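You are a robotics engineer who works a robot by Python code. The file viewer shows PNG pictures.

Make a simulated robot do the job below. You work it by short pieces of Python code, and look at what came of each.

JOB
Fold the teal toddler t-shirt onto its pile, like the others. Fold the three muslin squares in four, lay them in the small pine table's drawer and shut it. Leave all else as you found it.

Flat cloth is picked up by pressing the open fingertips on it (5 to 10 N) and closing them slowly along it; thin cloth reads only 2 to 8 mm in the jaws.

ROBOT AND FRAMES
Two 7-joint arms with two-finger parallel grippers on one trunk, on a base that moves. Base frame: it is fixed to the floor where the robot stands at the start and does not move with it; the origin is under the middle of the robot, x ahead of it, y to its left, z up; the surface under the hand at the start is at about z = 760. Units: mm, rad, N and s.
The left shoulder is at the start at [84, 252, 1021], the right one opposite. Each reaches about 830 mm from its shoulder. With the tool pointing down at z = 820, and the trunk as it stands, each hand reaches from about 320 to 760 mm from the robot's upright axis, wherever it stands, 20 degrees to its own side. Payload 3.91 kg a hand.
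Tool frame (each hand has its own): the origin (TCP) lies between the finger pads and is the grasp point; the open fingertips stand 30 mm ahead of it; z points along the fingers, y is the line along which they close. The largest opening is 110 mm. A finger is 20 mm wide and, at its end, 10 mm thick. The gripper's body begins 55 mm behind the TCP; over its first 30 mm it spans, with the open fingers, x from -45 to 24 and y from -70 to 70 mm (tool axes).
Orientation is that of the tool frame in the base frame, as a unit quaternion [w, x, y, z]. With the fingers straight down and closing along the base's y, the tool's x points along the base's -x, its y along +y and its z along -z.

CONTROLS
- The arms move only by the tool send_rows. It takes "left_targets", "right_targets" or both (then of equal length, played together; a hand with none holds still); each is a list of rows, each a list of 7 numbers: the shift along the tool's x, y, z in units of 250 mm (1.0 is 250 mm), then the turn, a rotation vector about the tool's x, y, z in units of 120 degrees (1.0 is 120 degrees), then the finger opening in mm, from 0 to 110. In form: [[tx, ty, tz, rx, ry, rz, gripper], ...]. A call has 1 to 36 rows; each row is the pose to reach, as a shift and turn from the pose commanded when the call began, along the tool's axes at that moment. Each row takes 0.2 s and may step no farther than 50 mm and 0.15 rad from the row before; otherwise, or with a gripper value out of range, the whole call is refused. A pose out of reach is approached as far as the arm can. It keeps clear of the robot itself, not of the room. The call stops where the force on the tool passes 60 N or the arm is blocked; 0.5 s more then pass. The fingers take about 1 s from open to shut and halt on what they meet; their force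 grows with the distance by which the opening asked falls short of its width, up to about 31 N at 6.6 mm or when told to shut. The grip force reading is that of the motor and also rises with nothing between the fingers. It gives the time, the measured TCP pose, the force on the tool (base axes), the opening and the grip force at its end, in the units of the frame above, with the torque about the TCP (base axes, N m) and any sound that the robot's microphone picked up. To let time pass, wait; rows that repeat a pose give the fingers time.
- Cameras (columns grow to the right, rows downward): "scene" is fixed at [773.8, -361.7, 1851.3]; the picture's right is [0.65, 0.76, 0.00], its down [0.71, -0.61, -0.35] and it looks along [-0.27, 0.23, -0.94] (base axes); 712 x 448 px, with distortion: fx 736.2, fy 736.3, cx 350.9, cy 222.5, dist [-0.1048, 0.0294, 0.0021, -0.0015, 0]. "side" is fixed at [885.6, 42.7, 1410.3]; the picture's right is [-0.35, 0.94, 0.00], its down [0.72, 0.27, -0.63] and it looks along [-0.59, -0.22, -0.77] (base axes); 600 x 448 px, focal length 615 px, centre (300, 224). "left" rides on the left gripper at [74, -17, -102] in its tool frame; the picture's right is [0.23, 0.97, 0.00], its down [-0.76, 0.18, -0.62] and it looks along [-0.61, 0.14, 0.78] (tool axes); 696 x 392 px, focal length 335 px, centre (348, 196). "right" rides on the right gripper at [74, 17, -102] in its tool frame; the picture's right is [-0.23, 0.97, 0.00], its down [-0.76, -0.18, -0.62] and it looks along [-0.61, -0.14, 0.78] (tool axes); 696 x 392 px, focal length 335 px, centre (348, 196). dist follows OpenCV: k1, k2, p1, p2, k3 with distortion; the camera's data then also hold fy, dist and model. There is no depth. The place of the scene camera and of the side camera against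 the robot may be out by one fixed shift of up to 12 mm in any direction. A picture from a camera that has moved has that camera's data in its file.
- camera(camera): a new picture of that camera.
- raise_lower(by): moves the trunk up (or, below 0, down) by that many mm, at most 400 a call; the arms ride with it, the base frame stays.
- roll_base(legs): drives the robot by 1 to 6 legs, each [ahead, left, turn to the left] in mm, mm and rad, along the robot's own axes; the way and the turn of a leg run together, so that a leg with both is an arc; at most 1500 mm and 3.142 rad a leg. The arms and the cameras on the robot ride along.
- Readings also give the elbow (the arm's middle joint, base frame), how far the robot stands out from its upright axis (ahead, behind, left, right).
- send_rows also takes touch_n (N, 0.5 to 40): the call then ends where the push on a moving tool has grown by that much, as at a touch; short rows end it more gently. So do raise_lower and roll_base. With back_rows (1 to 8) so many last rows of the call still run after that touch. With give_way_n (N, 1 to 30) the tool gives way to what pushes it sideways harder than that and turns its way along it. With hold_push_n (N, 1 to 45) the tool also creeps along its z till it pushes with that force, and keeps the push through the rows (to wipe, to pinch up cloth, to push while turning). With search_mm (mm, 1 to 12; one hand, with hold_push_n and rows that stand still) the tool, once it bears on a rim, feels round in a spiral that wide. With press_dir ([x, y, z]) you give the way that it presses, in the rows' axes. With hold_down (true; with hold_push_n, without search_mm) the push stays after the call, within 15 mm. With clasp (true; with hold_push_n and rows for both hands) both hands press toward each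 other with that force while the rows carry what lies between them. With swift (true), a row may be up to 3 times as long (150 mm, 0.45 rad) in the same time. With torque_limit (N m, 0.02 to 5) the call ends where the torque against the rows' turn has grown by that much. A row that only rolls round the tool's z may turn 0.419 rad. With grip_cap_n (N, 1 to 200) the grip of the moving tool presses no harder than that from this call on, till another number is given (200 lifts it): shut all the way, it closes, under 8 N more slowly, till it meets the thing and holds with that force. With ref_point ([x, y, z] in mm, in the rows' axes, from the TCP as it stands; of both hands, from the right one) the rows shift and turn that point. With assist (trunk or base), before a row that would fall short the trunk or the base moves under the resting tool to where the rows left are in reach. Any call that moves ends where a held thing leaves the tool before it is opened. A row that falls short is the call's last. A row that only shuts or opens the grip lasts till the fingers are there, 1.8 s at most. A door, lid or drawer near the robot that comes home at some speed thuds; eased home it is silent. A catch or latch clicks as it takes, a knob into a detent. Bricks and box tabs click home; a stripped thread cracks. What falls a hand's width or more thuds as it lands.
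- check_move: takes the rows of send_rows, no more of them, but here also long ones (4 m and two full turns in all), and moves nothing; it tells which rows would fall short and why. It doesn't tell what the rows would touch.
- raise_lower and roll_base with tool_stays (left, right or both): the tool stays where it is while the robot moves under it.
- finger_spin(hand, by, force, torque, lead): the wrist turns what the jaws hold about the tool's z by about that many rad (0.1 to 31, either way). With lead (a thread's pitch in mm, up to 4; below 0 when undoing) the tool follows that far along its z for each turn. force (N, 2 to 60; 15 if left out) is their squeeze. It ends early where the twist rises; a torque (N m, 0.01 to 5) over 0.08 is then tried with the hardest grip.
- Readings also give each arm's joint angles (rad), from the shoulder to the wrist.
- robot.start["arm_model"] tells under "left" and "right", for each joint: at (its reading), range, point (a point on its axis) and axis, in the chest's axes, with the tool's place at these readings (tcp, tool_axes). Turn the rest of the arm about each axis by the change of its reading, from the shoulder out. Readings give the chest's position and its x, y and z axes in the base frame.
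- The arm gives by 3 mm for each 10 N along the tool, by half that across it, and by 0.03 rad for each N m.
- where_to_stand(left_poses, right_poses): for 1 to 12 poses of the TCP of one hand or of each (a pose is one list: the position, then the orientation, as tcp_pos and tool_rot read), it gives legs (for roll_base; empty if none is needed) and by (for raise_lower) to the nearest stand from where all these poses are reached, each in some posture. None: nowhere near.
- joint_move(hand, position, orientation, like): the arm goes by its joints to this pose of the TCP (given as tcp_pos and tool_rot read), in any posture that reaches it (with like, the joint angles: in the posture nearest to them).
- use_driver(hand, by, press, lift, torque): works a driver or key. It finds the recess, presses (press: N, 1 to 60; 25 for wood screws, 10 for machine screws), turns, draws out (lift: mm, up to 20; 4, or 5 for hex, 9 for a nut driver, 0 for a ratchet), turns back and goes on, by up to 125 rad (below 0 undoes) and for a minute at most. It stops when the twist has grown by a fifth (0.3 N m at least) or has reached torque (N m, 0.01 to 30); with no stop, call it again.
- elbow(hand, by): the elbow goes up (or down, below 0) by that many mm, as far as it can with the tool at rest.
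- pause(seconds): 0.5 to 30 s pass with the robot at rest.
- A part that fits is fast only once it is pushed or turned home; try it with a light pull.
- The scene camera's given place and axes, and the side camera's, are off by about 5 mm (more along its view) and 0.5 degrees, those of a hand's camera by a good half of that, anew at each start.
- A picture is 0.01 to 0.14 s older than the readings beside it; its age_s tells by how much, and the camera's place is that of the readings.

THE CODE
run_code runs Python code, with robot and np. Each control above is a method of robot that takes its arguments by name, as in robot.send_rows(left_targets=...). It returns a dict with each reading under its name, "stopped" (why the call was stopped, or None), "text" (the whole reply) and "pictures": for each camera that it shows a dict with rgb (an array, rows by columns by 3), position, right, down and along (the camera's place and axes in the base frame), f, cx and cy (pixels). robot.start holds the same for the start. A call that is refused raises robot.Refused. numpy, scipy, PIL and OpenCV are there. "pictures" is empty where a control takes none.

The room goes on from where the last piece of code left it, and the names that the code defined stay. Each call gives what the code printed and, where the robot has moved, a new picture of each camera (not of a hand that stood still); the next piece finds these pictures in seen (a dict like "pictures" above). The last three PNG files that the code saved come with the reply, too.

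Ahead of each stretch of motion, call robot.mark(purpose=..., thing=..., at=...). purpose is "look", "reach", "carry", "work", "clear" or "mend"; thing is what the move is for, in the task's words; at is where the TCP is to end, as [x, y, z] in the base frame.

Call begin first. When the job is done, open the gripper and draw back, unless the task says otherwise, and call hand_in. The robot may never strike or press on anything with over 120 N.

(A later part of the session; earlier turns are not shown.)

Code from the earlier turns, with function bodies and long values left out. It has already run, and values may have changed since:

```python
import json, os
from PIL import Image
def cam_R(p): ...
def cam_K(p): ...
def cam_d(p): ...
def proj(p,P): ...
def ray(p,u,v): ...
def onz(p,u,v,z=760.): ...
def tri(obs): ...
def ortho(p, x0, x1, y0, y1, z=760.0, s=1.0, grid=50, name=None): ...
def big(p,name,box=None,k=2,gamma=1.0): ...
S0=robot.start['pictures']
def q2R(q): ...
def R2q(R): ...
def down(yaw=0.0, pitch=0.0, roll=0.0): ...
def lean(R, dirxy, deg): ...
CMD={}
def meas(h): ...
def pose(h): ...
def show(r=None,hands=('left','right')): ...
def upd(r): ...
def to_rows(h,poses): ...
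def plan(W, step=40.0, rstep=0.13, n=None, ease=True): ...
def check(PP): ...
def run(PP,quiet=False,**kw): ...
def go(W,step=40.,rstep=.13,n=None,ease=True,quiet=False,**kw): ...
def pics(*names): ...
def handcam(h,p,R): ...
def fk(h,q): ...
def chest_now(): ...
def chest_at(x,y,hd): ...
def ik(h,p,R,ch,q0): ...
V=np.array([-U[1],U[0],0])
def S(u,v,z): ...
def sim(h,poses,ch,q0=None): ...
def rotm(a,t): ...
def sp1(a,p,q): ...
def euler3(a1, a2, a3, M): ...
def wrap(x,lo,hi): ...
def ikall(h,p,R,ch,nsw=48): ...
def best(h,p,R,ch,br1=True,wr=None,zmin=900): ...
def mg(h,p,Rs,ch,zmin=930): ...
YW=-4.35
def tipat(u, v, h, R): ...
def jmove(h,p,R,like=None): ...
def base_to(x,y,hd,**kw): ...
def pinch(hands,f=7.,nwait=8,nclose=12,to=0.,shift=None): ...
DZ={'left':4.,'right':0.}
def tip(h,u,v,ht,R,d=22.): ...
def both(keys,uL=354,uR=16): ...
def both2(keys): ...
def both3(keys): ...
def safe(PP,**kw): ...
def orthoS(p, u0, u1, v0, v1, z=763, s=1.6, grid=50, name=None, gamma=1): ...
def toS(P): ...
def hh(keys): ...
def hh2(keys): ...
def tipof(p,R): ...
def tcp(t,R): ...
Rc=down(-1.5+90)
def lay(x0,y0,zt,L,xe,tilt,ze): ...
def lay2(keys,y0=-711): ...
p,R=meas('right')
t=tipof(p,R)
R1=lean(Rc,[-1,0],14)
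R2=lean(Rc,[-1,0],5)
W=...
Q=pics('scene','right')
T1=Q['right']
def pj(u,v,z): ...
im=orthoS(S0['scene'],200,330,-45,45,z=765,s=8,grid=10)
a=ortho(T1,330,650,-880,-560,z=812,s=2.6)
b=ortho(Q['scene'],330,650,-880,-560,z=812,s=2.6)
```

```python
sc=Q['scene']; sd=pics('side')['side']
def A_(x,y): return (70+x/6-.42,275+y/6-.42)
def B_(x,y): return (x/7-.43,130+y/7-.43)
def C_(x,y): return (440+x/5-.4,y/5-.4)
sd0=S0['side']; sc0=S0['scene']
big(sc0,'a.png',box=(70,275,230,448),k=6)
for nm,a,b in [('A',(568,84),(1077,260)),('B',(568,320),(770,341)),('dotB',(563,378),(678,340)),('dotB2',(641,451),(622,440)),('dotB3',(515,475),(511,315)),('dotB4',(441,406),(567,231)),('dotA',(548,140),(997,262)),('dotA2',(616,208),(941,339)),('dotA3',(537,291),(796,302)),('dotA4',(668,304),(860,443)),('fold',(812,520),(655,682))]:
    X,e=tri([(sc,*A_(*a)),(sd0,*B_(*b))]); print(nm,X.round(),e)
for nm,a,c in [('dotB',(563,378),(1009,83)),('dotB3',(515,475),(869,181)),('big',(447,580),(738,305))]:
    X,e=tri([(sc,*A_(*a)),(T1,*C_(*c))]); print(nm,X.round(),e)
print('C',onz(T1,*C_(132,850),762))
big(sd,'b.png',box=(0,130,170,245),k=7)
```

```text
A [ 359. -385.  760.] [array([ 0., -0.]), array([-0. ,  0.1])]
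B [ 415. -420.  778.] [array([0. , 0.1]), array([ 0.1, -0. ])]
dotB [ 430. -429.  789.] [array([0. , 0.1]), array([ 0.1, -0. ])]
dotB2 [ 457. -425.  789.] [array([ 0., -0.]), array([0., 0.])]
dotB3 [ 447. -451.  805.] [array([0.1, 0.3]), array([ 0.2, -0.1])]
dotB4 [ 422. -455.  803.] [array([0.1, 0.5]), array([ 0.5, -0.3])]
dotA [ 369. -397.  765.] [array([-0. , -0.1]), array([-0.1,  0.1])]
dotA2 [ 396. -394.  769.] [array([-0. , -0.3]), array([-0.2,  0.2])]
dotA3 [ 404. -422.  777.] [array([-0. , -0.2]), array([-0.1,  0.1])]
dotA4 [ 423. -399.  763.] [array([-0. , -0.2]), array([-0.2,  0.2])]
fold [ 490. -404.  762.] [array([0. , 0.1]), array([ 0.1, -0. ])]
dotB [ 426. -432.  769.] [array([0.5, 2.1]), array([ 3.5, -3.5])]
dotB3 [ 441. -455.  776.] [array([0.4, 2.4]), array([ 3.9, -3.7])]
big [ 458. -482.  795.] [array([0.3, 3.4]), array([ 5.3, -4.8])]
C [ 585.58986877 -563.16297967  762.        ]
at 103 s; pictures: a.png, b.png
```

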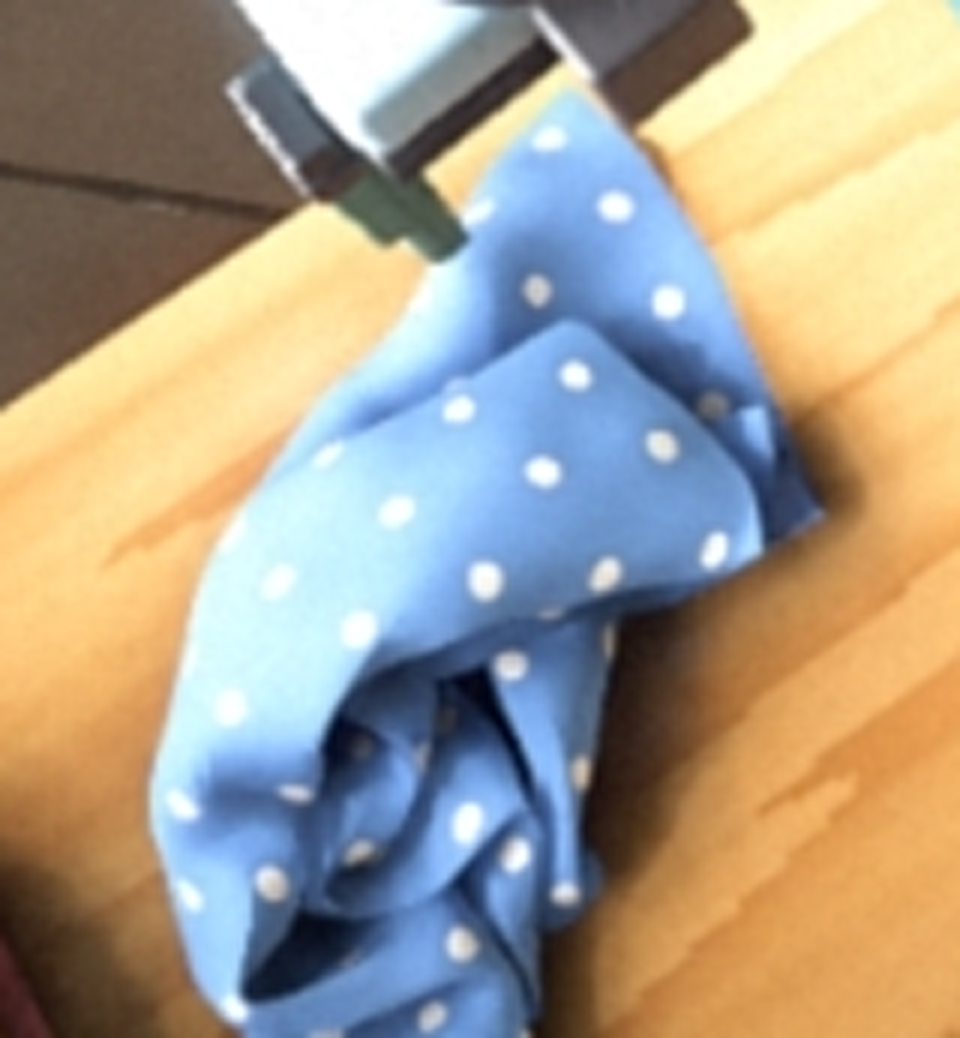

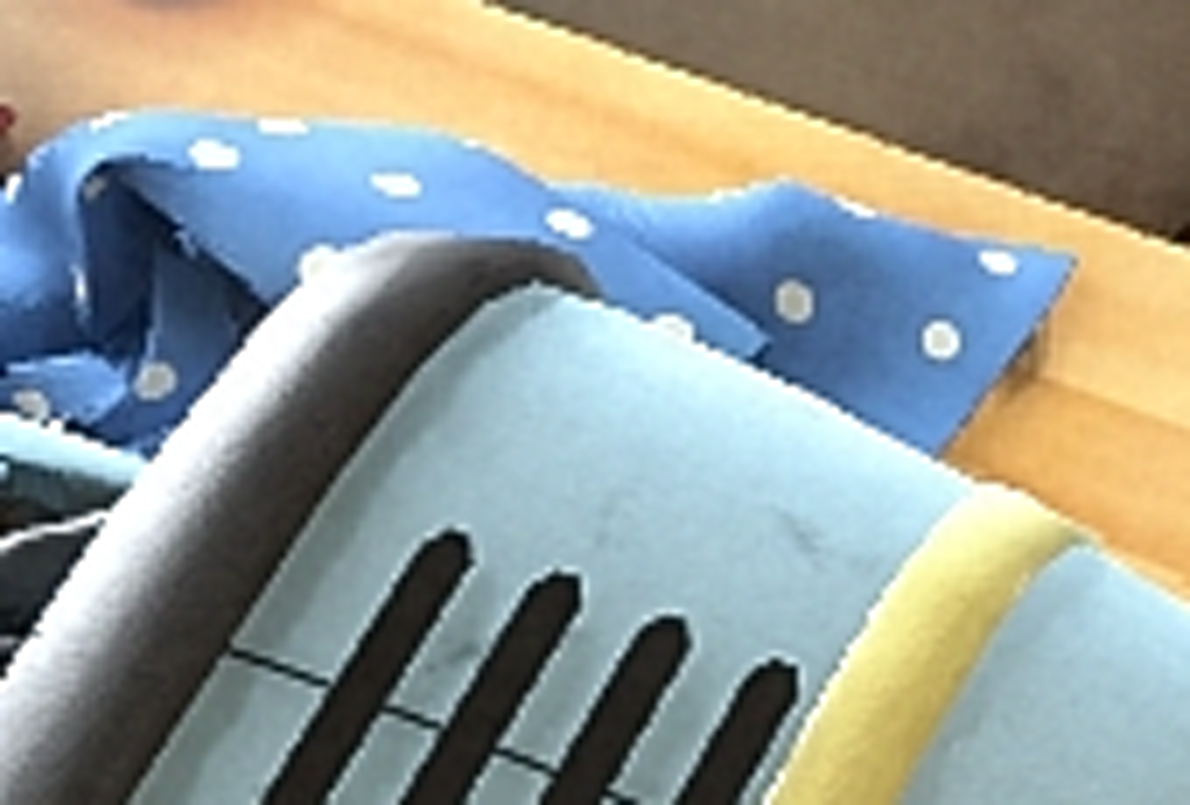

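```python
def yaw_for(d,h,near=None):
    # yaw (deg) that closes along horizontal direction d, nearest to 'near'
    a=np.degrees(np.arctan2(d[1],d[0]))-90
    near=(90 if h=='right' else -90) if near is None else near
    return (a-near+90)%180-90+near
def tz(h,xy,ht,R): return tcp([xy[0],xy[1],760+DZ[h]+ht],R)
cA=np.array([361.,-383.]); bis=np.array([.82,-.57]); bis/=np.linalg.norm(bis)
Ra=down(yaw_for(bis,'right')); g=cA+bis*13
robot.mark(purpose='reach',thing='blue muslin square',at=tz('right',g,0,Ra).tolist())
base_to(45,-85,-4.35)
safe(plan({'right':[(tz('right',g+[25,0],130,Ra),down(50),50),(tz('right',g,45,Ra),Ra,34)]},step=38))
Q=pics('right','scene','side')
Image.fromarray(np.hstack([ortho(Q[c],320,480,-470,-310,z=762,s=4,grid=20) for c in Q])).save('a.png')
```

```text
t 105.3 stopped: None base [45.1, -87.3, -0.082] out [620.0, 320.0, 500.0, 530.0] chest [111.7, -90.7, 1030.1]
  left pos [624.4, 36.2, 920.2] z [-0.01 -0.17 -0.99] y [ 1.   -0.08  0.01] F [-0.2, -0.2, -0.4] w 38.4 g 0.0 elb [443.9, 311.1, 1048.1] q [2.27, 0.64, -1.44, 1.57, 1.74, -1.61, -0.62]
  right pos [564.0, -430.4, 1008.6] z [-0.11 -0.08 -0.99] y [-0.61  0.79 -0.  ] F [0.1, 0.0, 0.3] w 109.6 g 0.1 elb [318.9, -565.8, 1153.1] q [2.75, 0.75, -1.91, 1.48, 1.97, -1.81, -0.05]
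t 108.0 stopped: None base [44.8, -87.2, -0.082] out [620.0, 320.0, 500.0, 620.0] chest [111.8, -90.7, 1029.6]
  right pos [371.2, -391.1, 835.0] z [-0. -0. -1.] y [-0.82  0.57  0.  ] F [0.2, -0.1, 0.3] w 33.5 g 0.0 elb [217.9, -657.9, 1044.1] q [2.42, 1.24, -1.8, 2.47, 1.62, -1.51, 0.18]
   right joints allow a turn about the tool's z of: [2.793, -3.142]
at 108 s; pictures: scene, right, left, side, a.png
```

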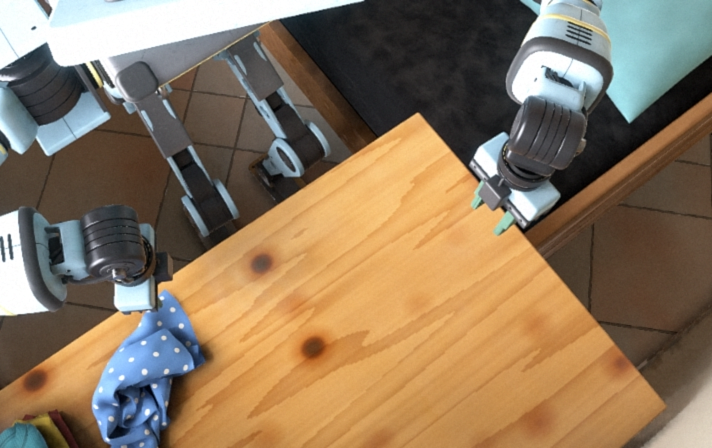

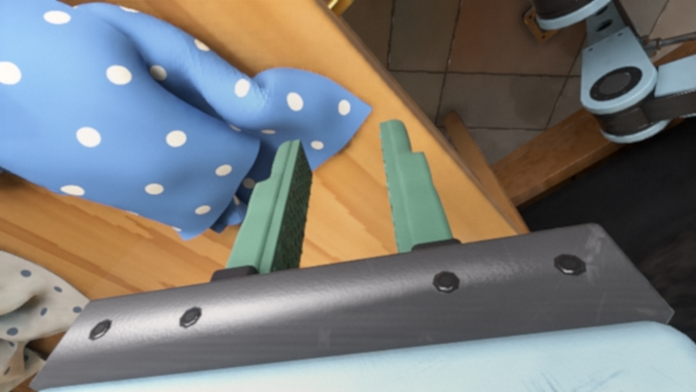

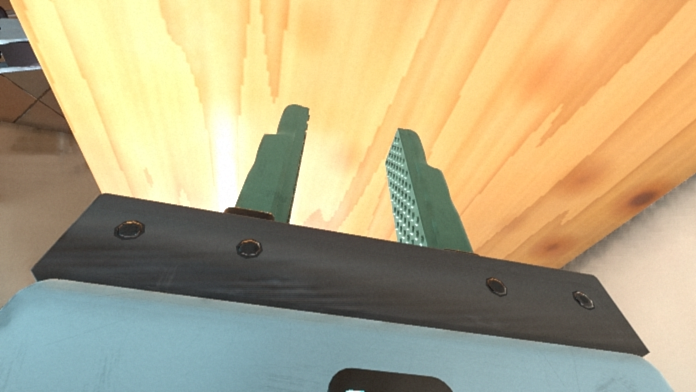

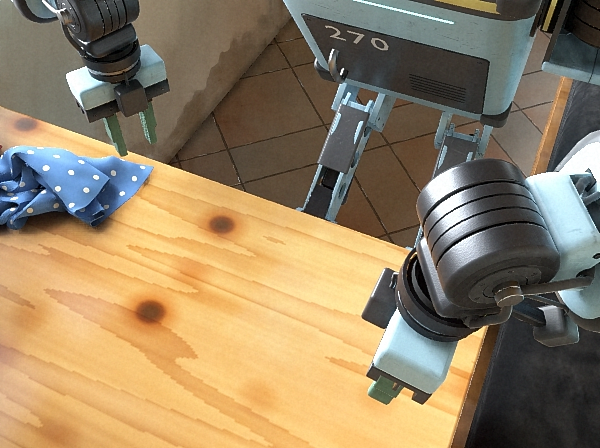

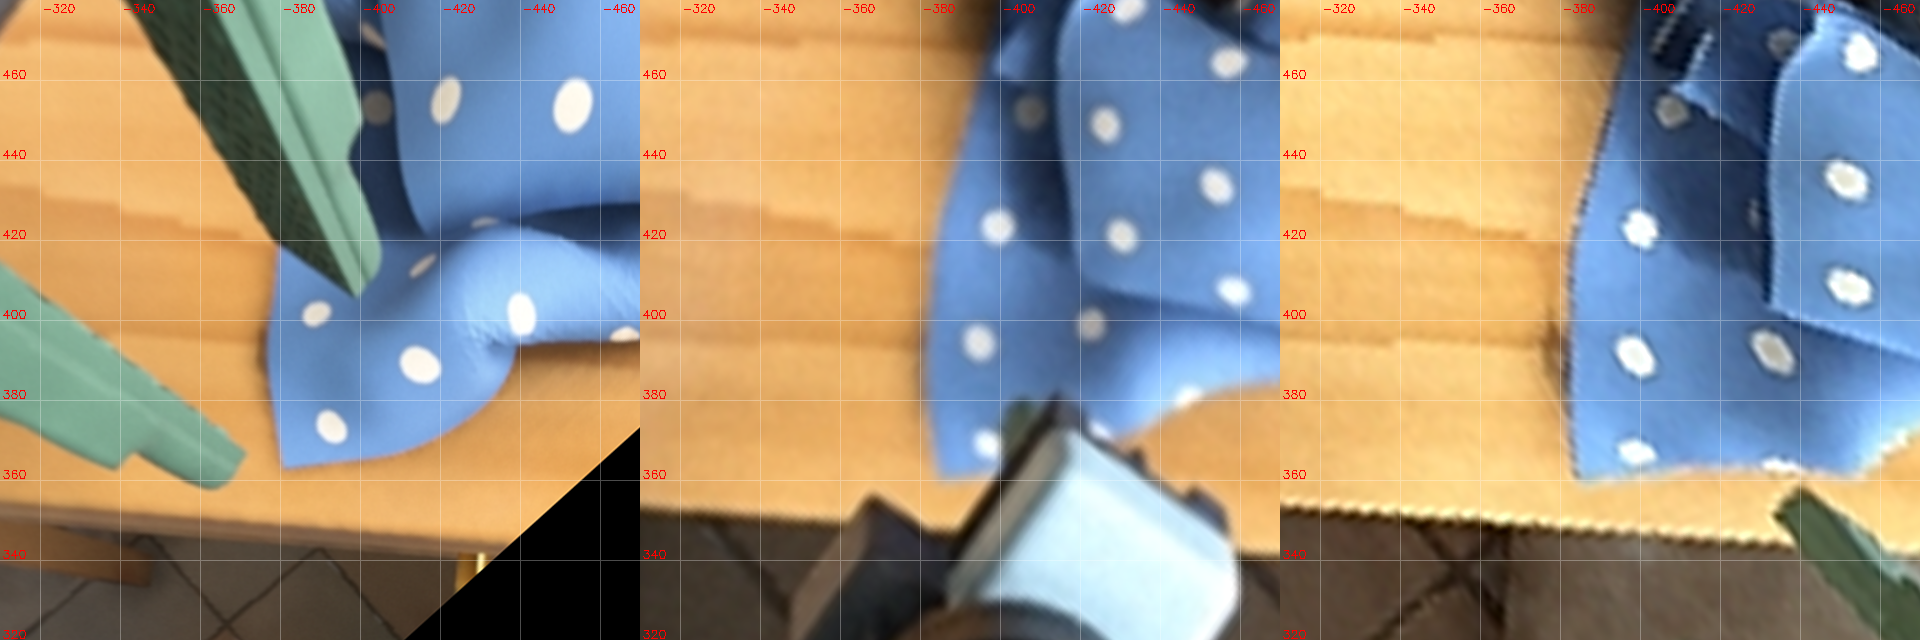

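```python
cA=np.array([363.,-380.]); g=cA+np.array([.78,-.62])*14
safe(plan({'right':[(tz('right',g,6,Ra),Ra,34)]},step=20),quiet=True)
pinch(['right'],f=6,nwait=4,nclose=9,shift={'right':-15})
Q=pics('right')
big(Q['right'],'a.png',box=(180,20,480,240),k=4)
```

```text
t 112.0 stopped: None base [44.8, -87.2, -0.082] out [620.0, 320.0, 500.0, 620.0] chest [111.1, -90.2, 1030.9]
  right pos [385.2, -397.5, 789.1] z [-0. -0. -1.] y [-0.82  0.57  0.  ] F [-1.0, 0.6, 4.7] w 2.1 g 23.8 elb [226.1, -656.0, 1030.9] q [2.32, 1.22, -1.89, 2.41, 1.47, -1.42, 0.14]
   right joints allow a turn about the tool's z of: [2.793, -3.142]
at 112 s; pictures: scene, right, side, a.png
```

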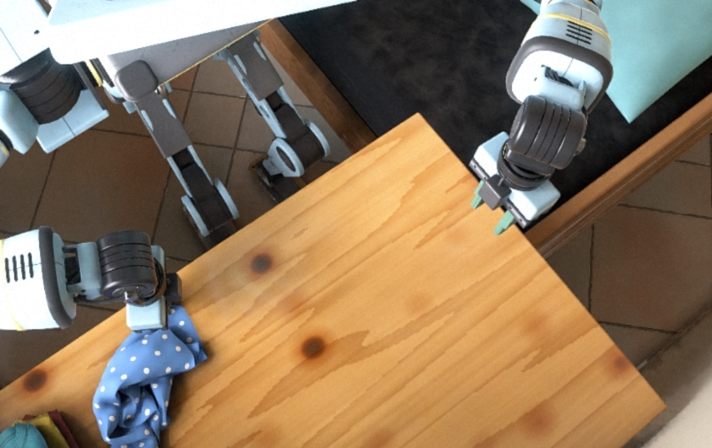

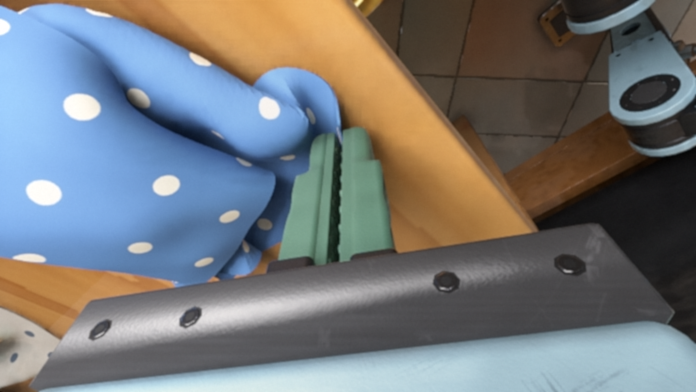

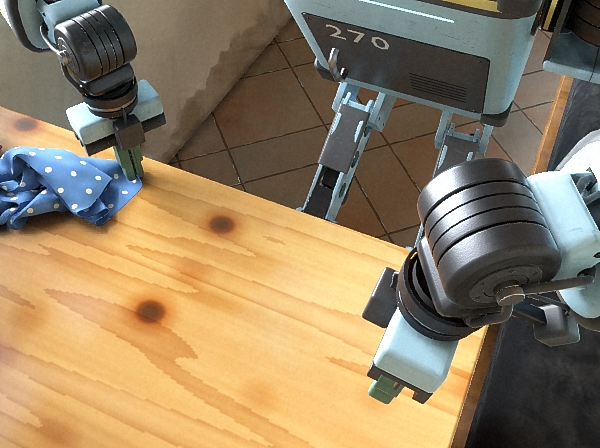

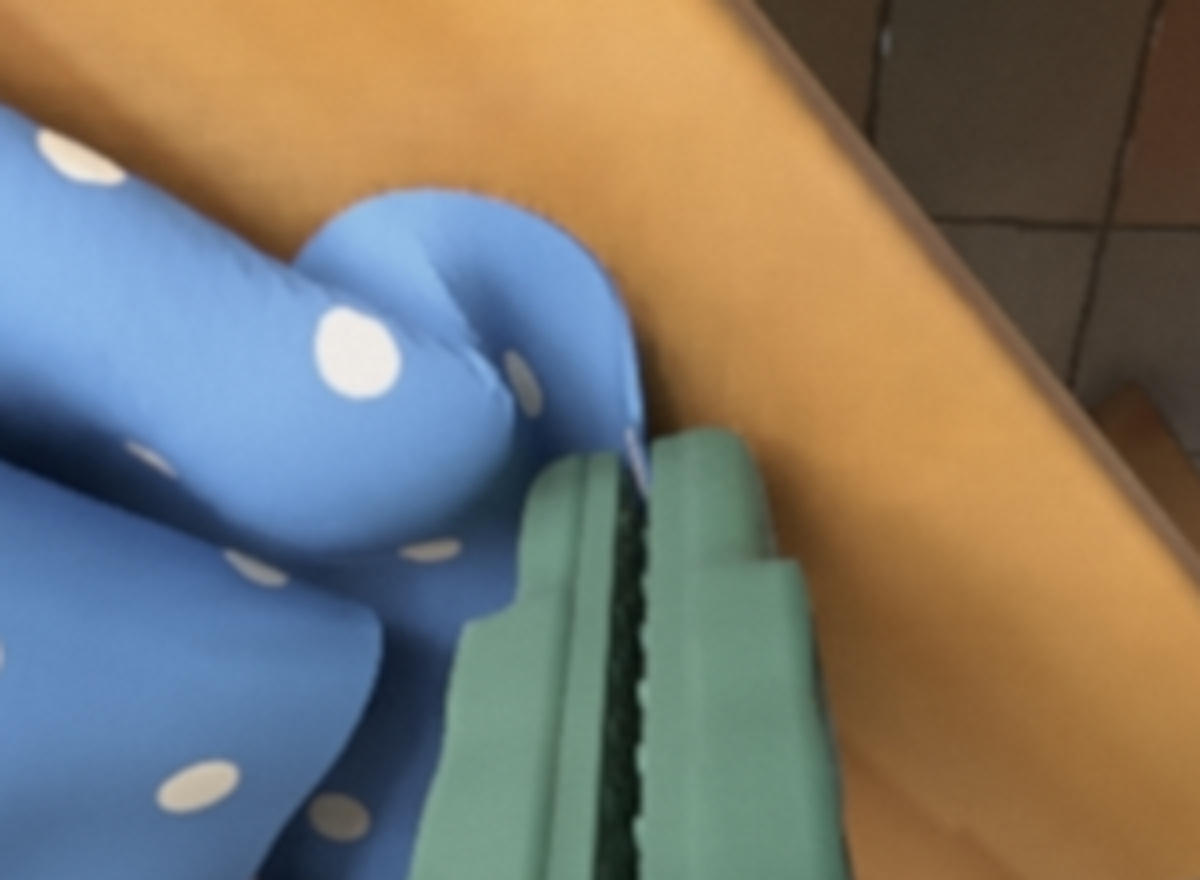

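```python
CMD.pop('right',None)
Rh=lean(down(85),V,55)
W={'right':[(tcp([400,-385,830],Ra),Ra,0),(tcp([490,-310,1000],lean(down(70),V,25)),lean(down(70),V,25),0),(tcp([600,-190,1215],Rh),Rh,0)]}
robot.mark(purpose='work',thing='blue muslin square',at=W['right'][-1][0].tolist())
safe(plan(W,step=34))
Q=pics('scene','side','left','right')
big(Q['side'],'a.png',box=(30,0,380,448),k=2.5); big(Q['scene'],'b.png',box=(200,180,480,448),k=4)
```

```text
t 116.1 stopped: None base [44.8, -87.2, -0.082] out [620.0, 320.0, 500.0, 460.0] chest [111.9, -90.6, 1029.6]
  right pos [599.6, -218.2, 1230.5] z [ 0.07  0.82 -0.57] y [-1.    0.09  0.01] F [-0.2, -0.3, -0.3] w 2.0 g 24.1 elb [375.1, -495.0, 1149.9] q [2.59, 0.49, -1.21, 1.1, 2.35, -1.48, -0.63]
   right joints allow a turn about the tool's z of: [3.84, -2.443]
at 118 s; pictures: scene, right, side, a.png, b.png
```

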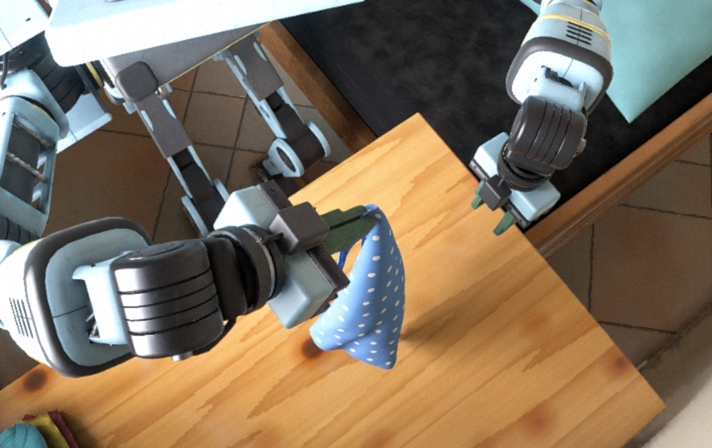

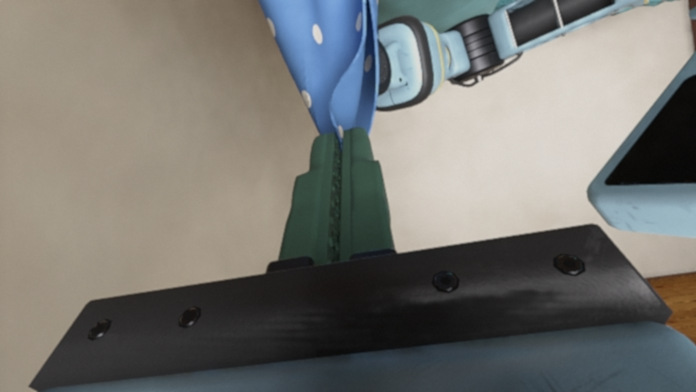

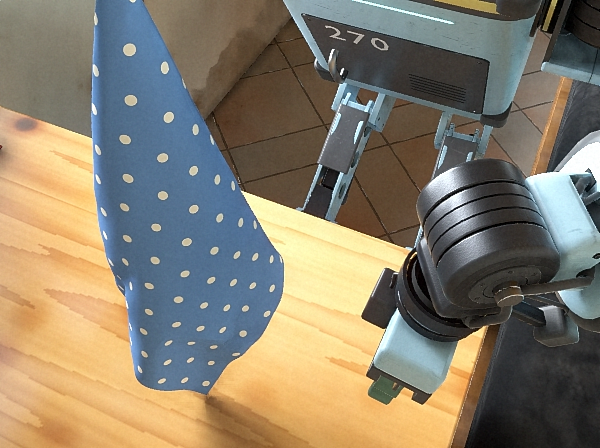

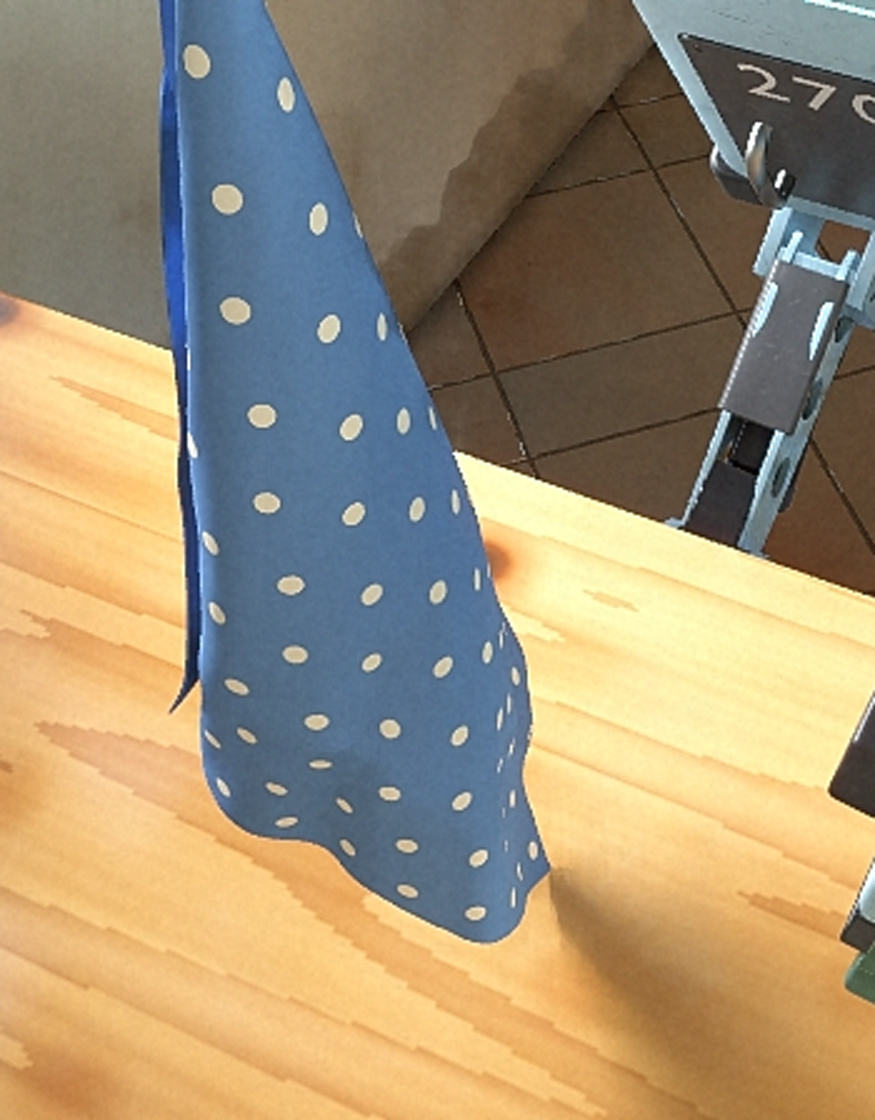

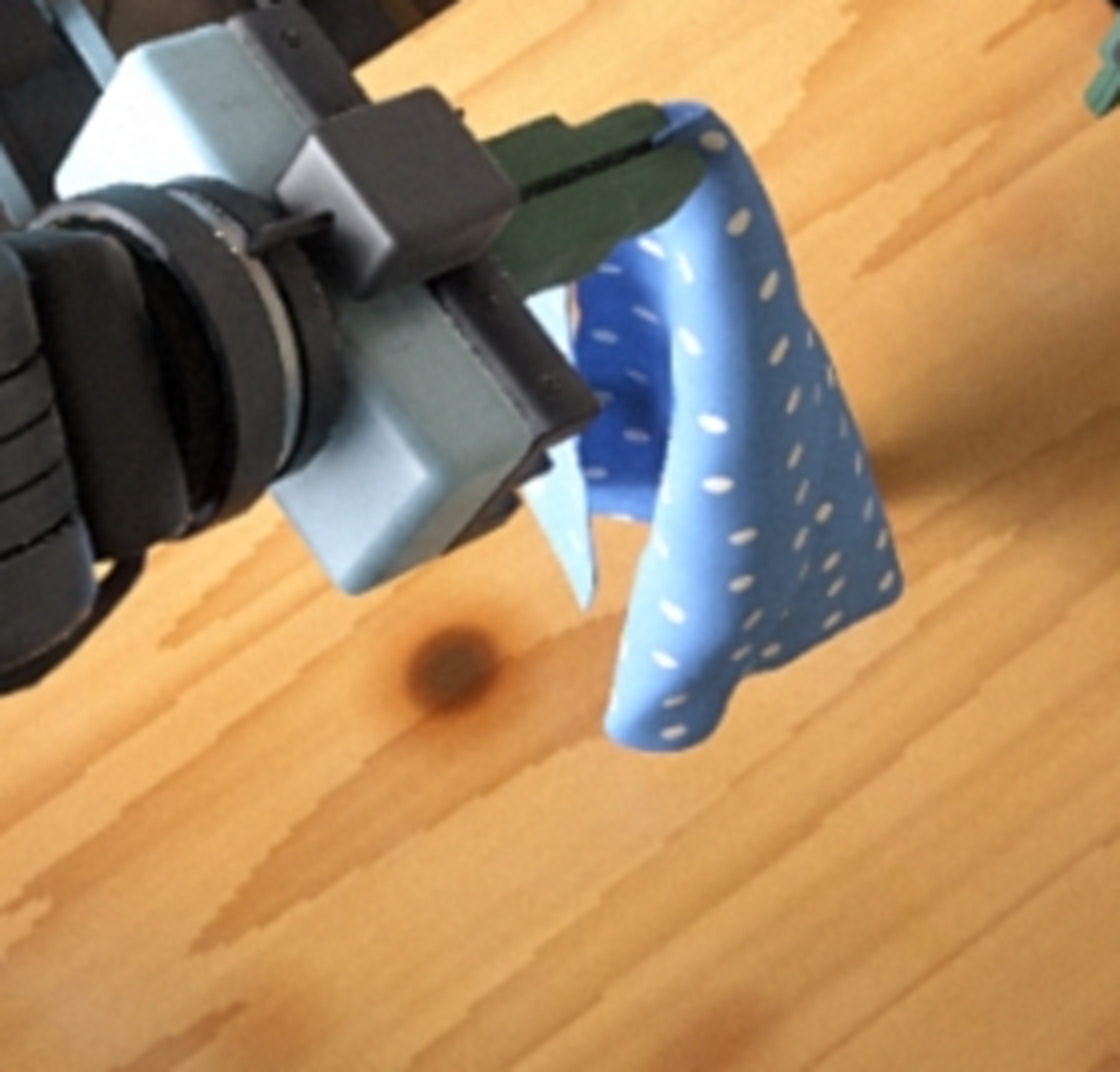

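```python
upd(robot.pause(seconds=2))
Q=pics('scene','side')
big(Q['side'],'a.png',box=(30,0,380,448),k=2.5); big(Q['scene'],'b.png',box=(200,180,480,448),k=4)
```

```text
at 123 s; pictures: scene, side, a.png, b.png
```

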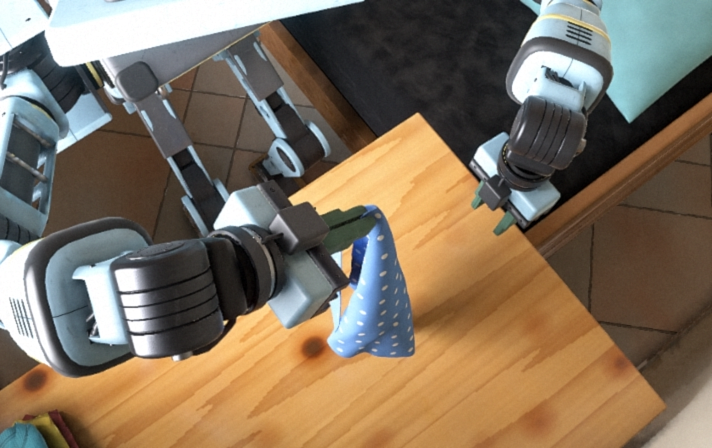

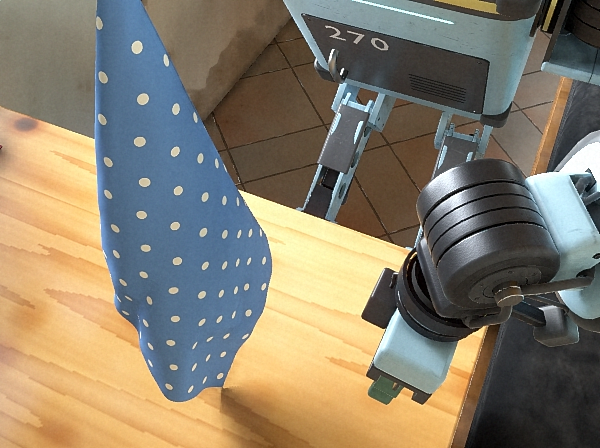

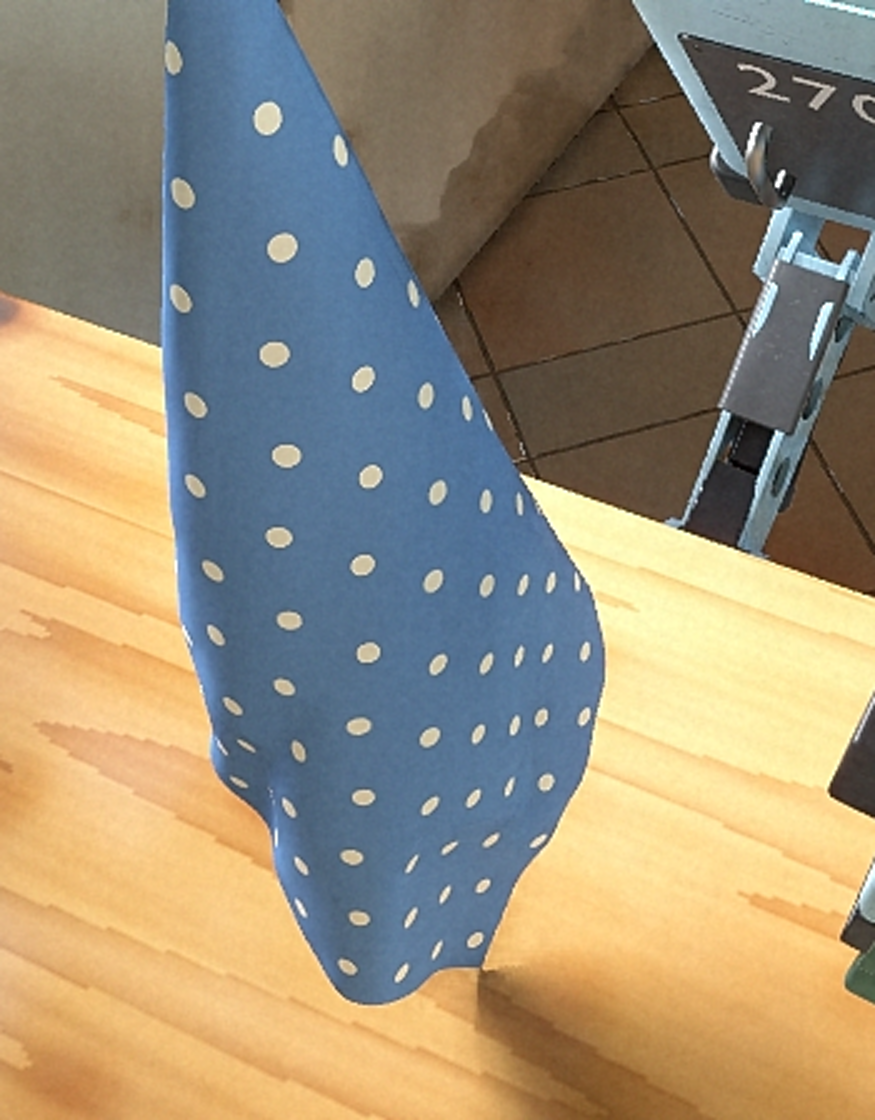

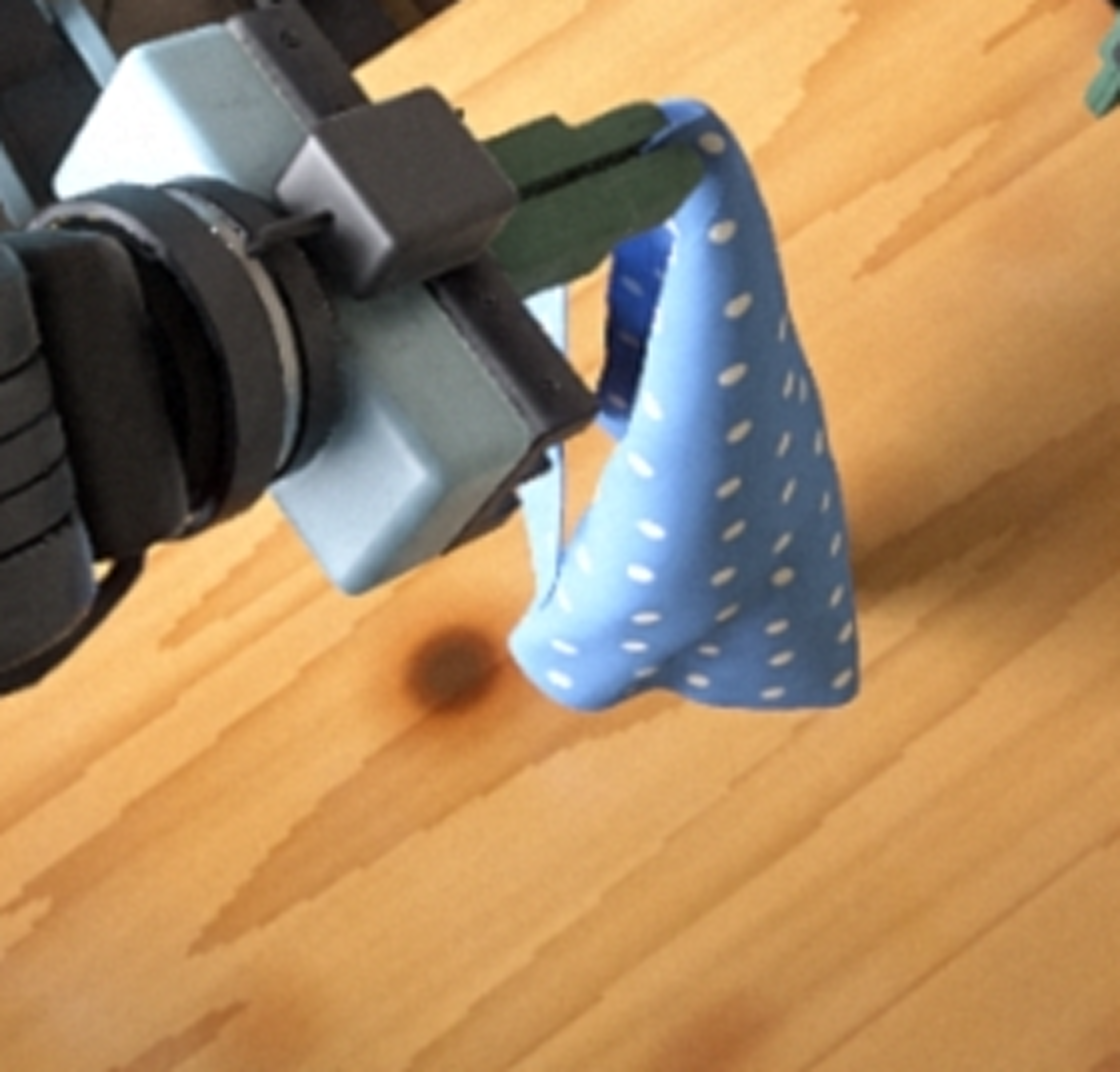

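```python
def aim(az,tilt,h='right',spin=0):
    # fingers leaning 'tilt' deg toward azimuth az; pad plane contains that lean; camera on the low/outer side
    d=[np.cos(np.radians(az)),np.sin(np.radians(az))]
    return lean(down(az+spin),d,tilt)
R1=aim(45,55); R2=aim(8,55); R3=aim(8,45); R4=aim(5,25); R5=lean(aim(0,0),[.3,1],15)
W={'right':[(tcp([635,-140,1225],R1),R1,0),(tcp([665,-90,1222],R2),R2,0)],
   'left':[(np.array([570,80,925.]),down(YW-90),36),(np.array([520,110,930.]),down(YW-90),34)]}
W2={'right':[(tcp([657,-120,1165],R2),R2,0),(tcp([635,-205,1060],R3),R3,0),(tcp([600,-330,930],R4),R4,0),(tcp([560,-470,830],R5),R5,0)]}
print(check(plan({'right':W['right']+W2['right']})))
robot.mark(purpose='work',thing='blue muslin square',at=W2['right'][-1][0].tolist())
safe(plan(W,step=25,rstep=.08))
Q=pics('scene','side')
big(Q['side'],'a.png',box=(100,0,450,448),k=2.5); big(Q['scene'],'b.png',box=(280,150,560,448),k=4)
```

```text
every row is in reach
t 127.1 stopped: None base [44.8, -87.2, -0.082] out [630.0, 320.0, 560.0, 320.0] chest [111.8, -90.4, 1030.1]
  right pos [640.4, -92.9, 1240.2] z [ 0.81  0.11 -0.57] y [-0.14  0.99 -0.  ] F [0.1, 0.0, 0.0] w 2.0 g 23.7 elb [388.1, -365.9, 1200.0] q [2.72, 0.09, -1.26, 1.26, 1.18, -1.54, 0.96]
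  left pos [520.3, 110.2, 930.0] z [-0.   -0.01 -1.  ] y [ 1.   -0.07 -0.  ] F [-0.1, -0.2, -0.4] w 35.4 g 0.0 elb [391.9, 384.1, 1056.9] q [2.33, 0.91, -1.43, 2.03, 1.77, -1.75, -0.42]
   left joints allow a turn about the tool's z of: [2.618, -3.491] | right joints allow a turn about the tool's z of: [2.269, -4.014]
at 128 s; pictures: scene, right, left, side, a.png, b.png
```

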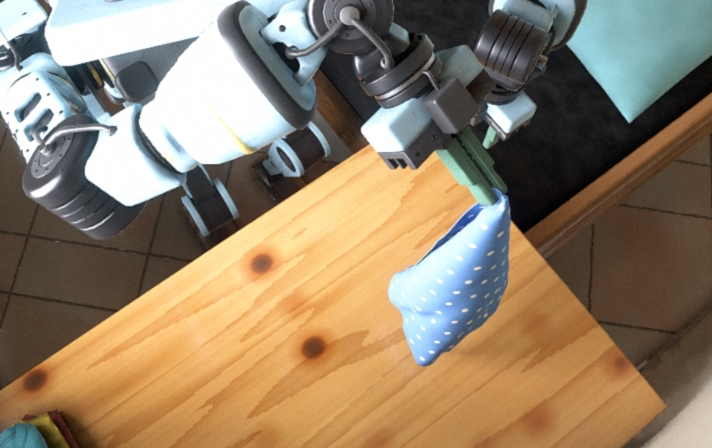

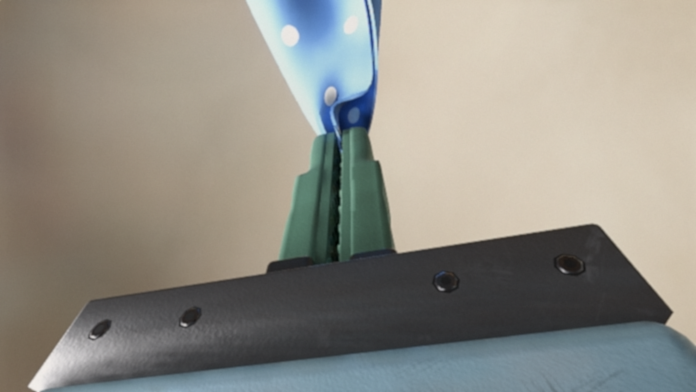

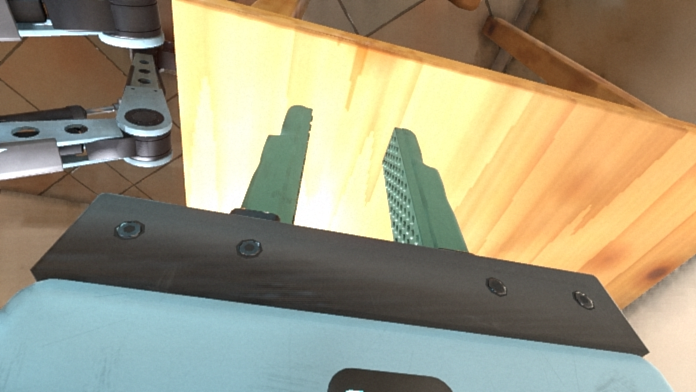

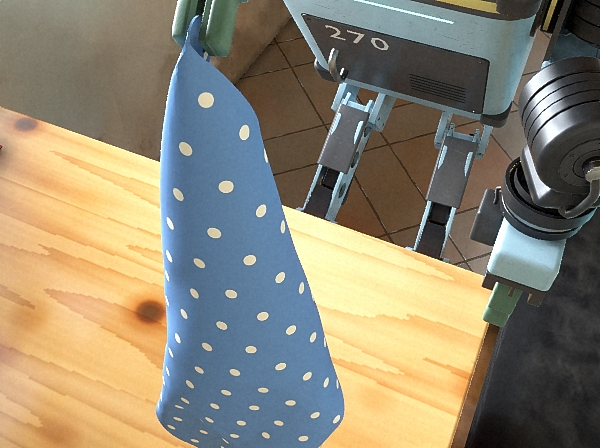

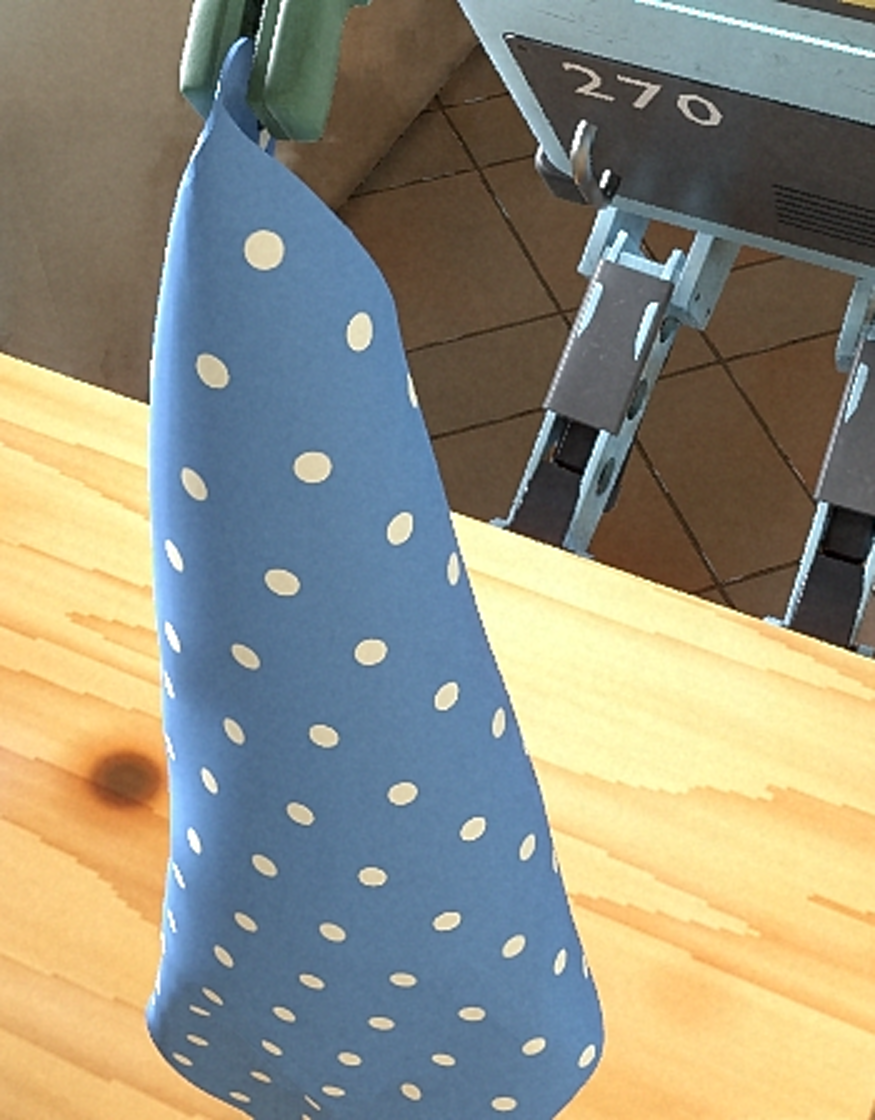

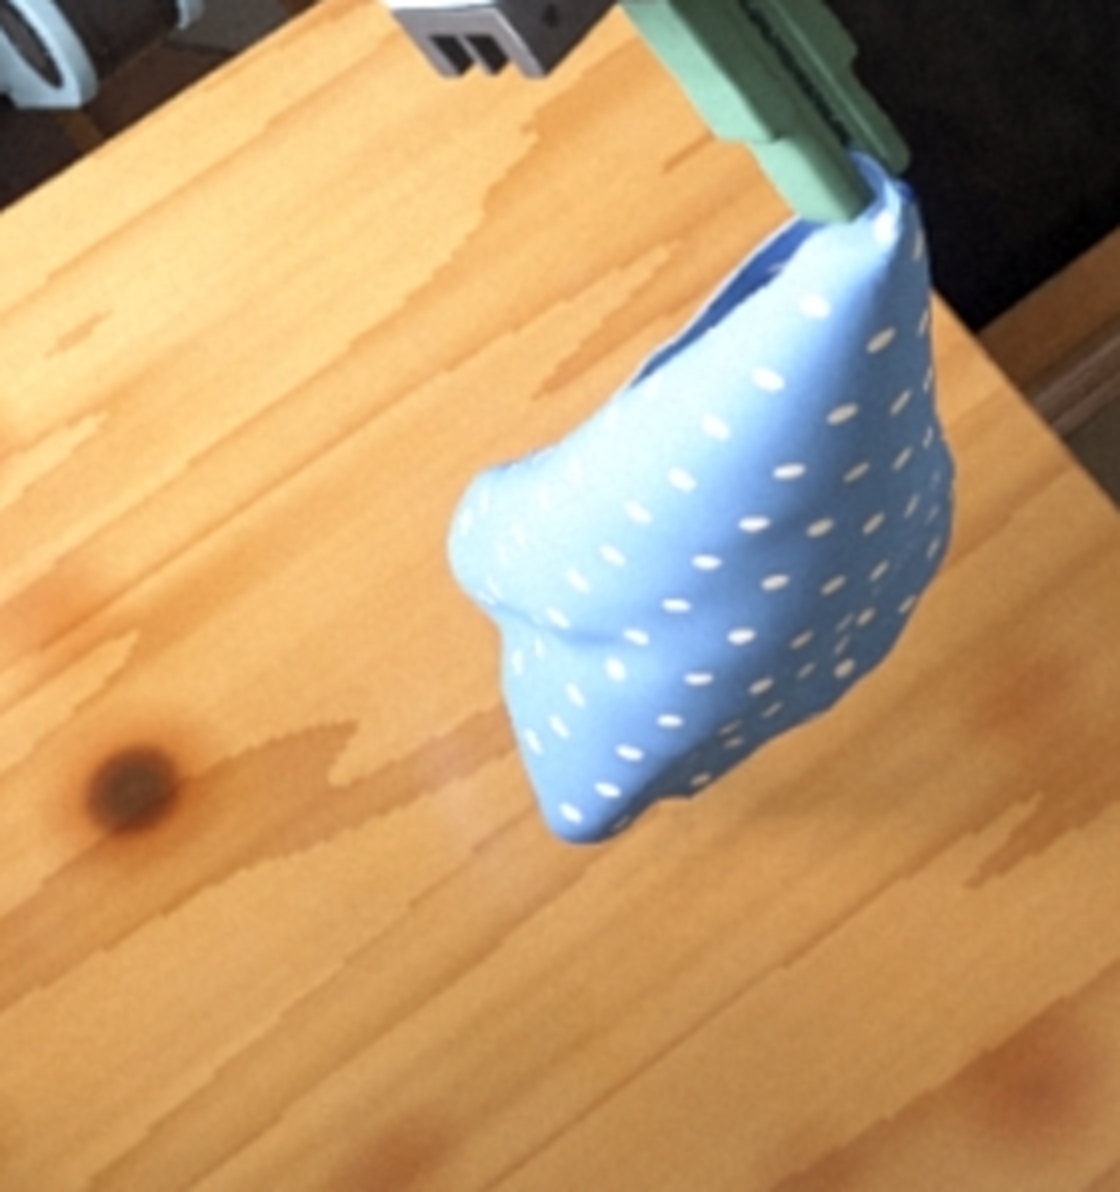

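```python
safe(plan(W2,step=28))
Q=pics('scene','side')
Image.fromarray(np.hstack([ortho(Q[c],350,850,-560,60,z=765,s=1.5) for c in Q])).save('a.png')
```

```text
t 135.6 stopped: None base [44.8, -87.2, -0.082] out [590.0, 320.0, 560.0, 610.0] chest [111.4, -90.6, 1031.8]
  right pos [556.6, -476.8, 859.4] z [ 0.08  0.25 -0.97] y [-0.01  0.97  0.25] F [0.0, -0.1, 0.0] w 2.0 g 23.7 elb [258.9, -640.8, 1005.0] q [2.04, 1.11, -1.33, 1.69, 1.71, -1.51, 0.5]
   right joints allow a turn about the tool's z of: [2.443, -3.491]
at 136 s; pictures: scene, right, side, a.png
```

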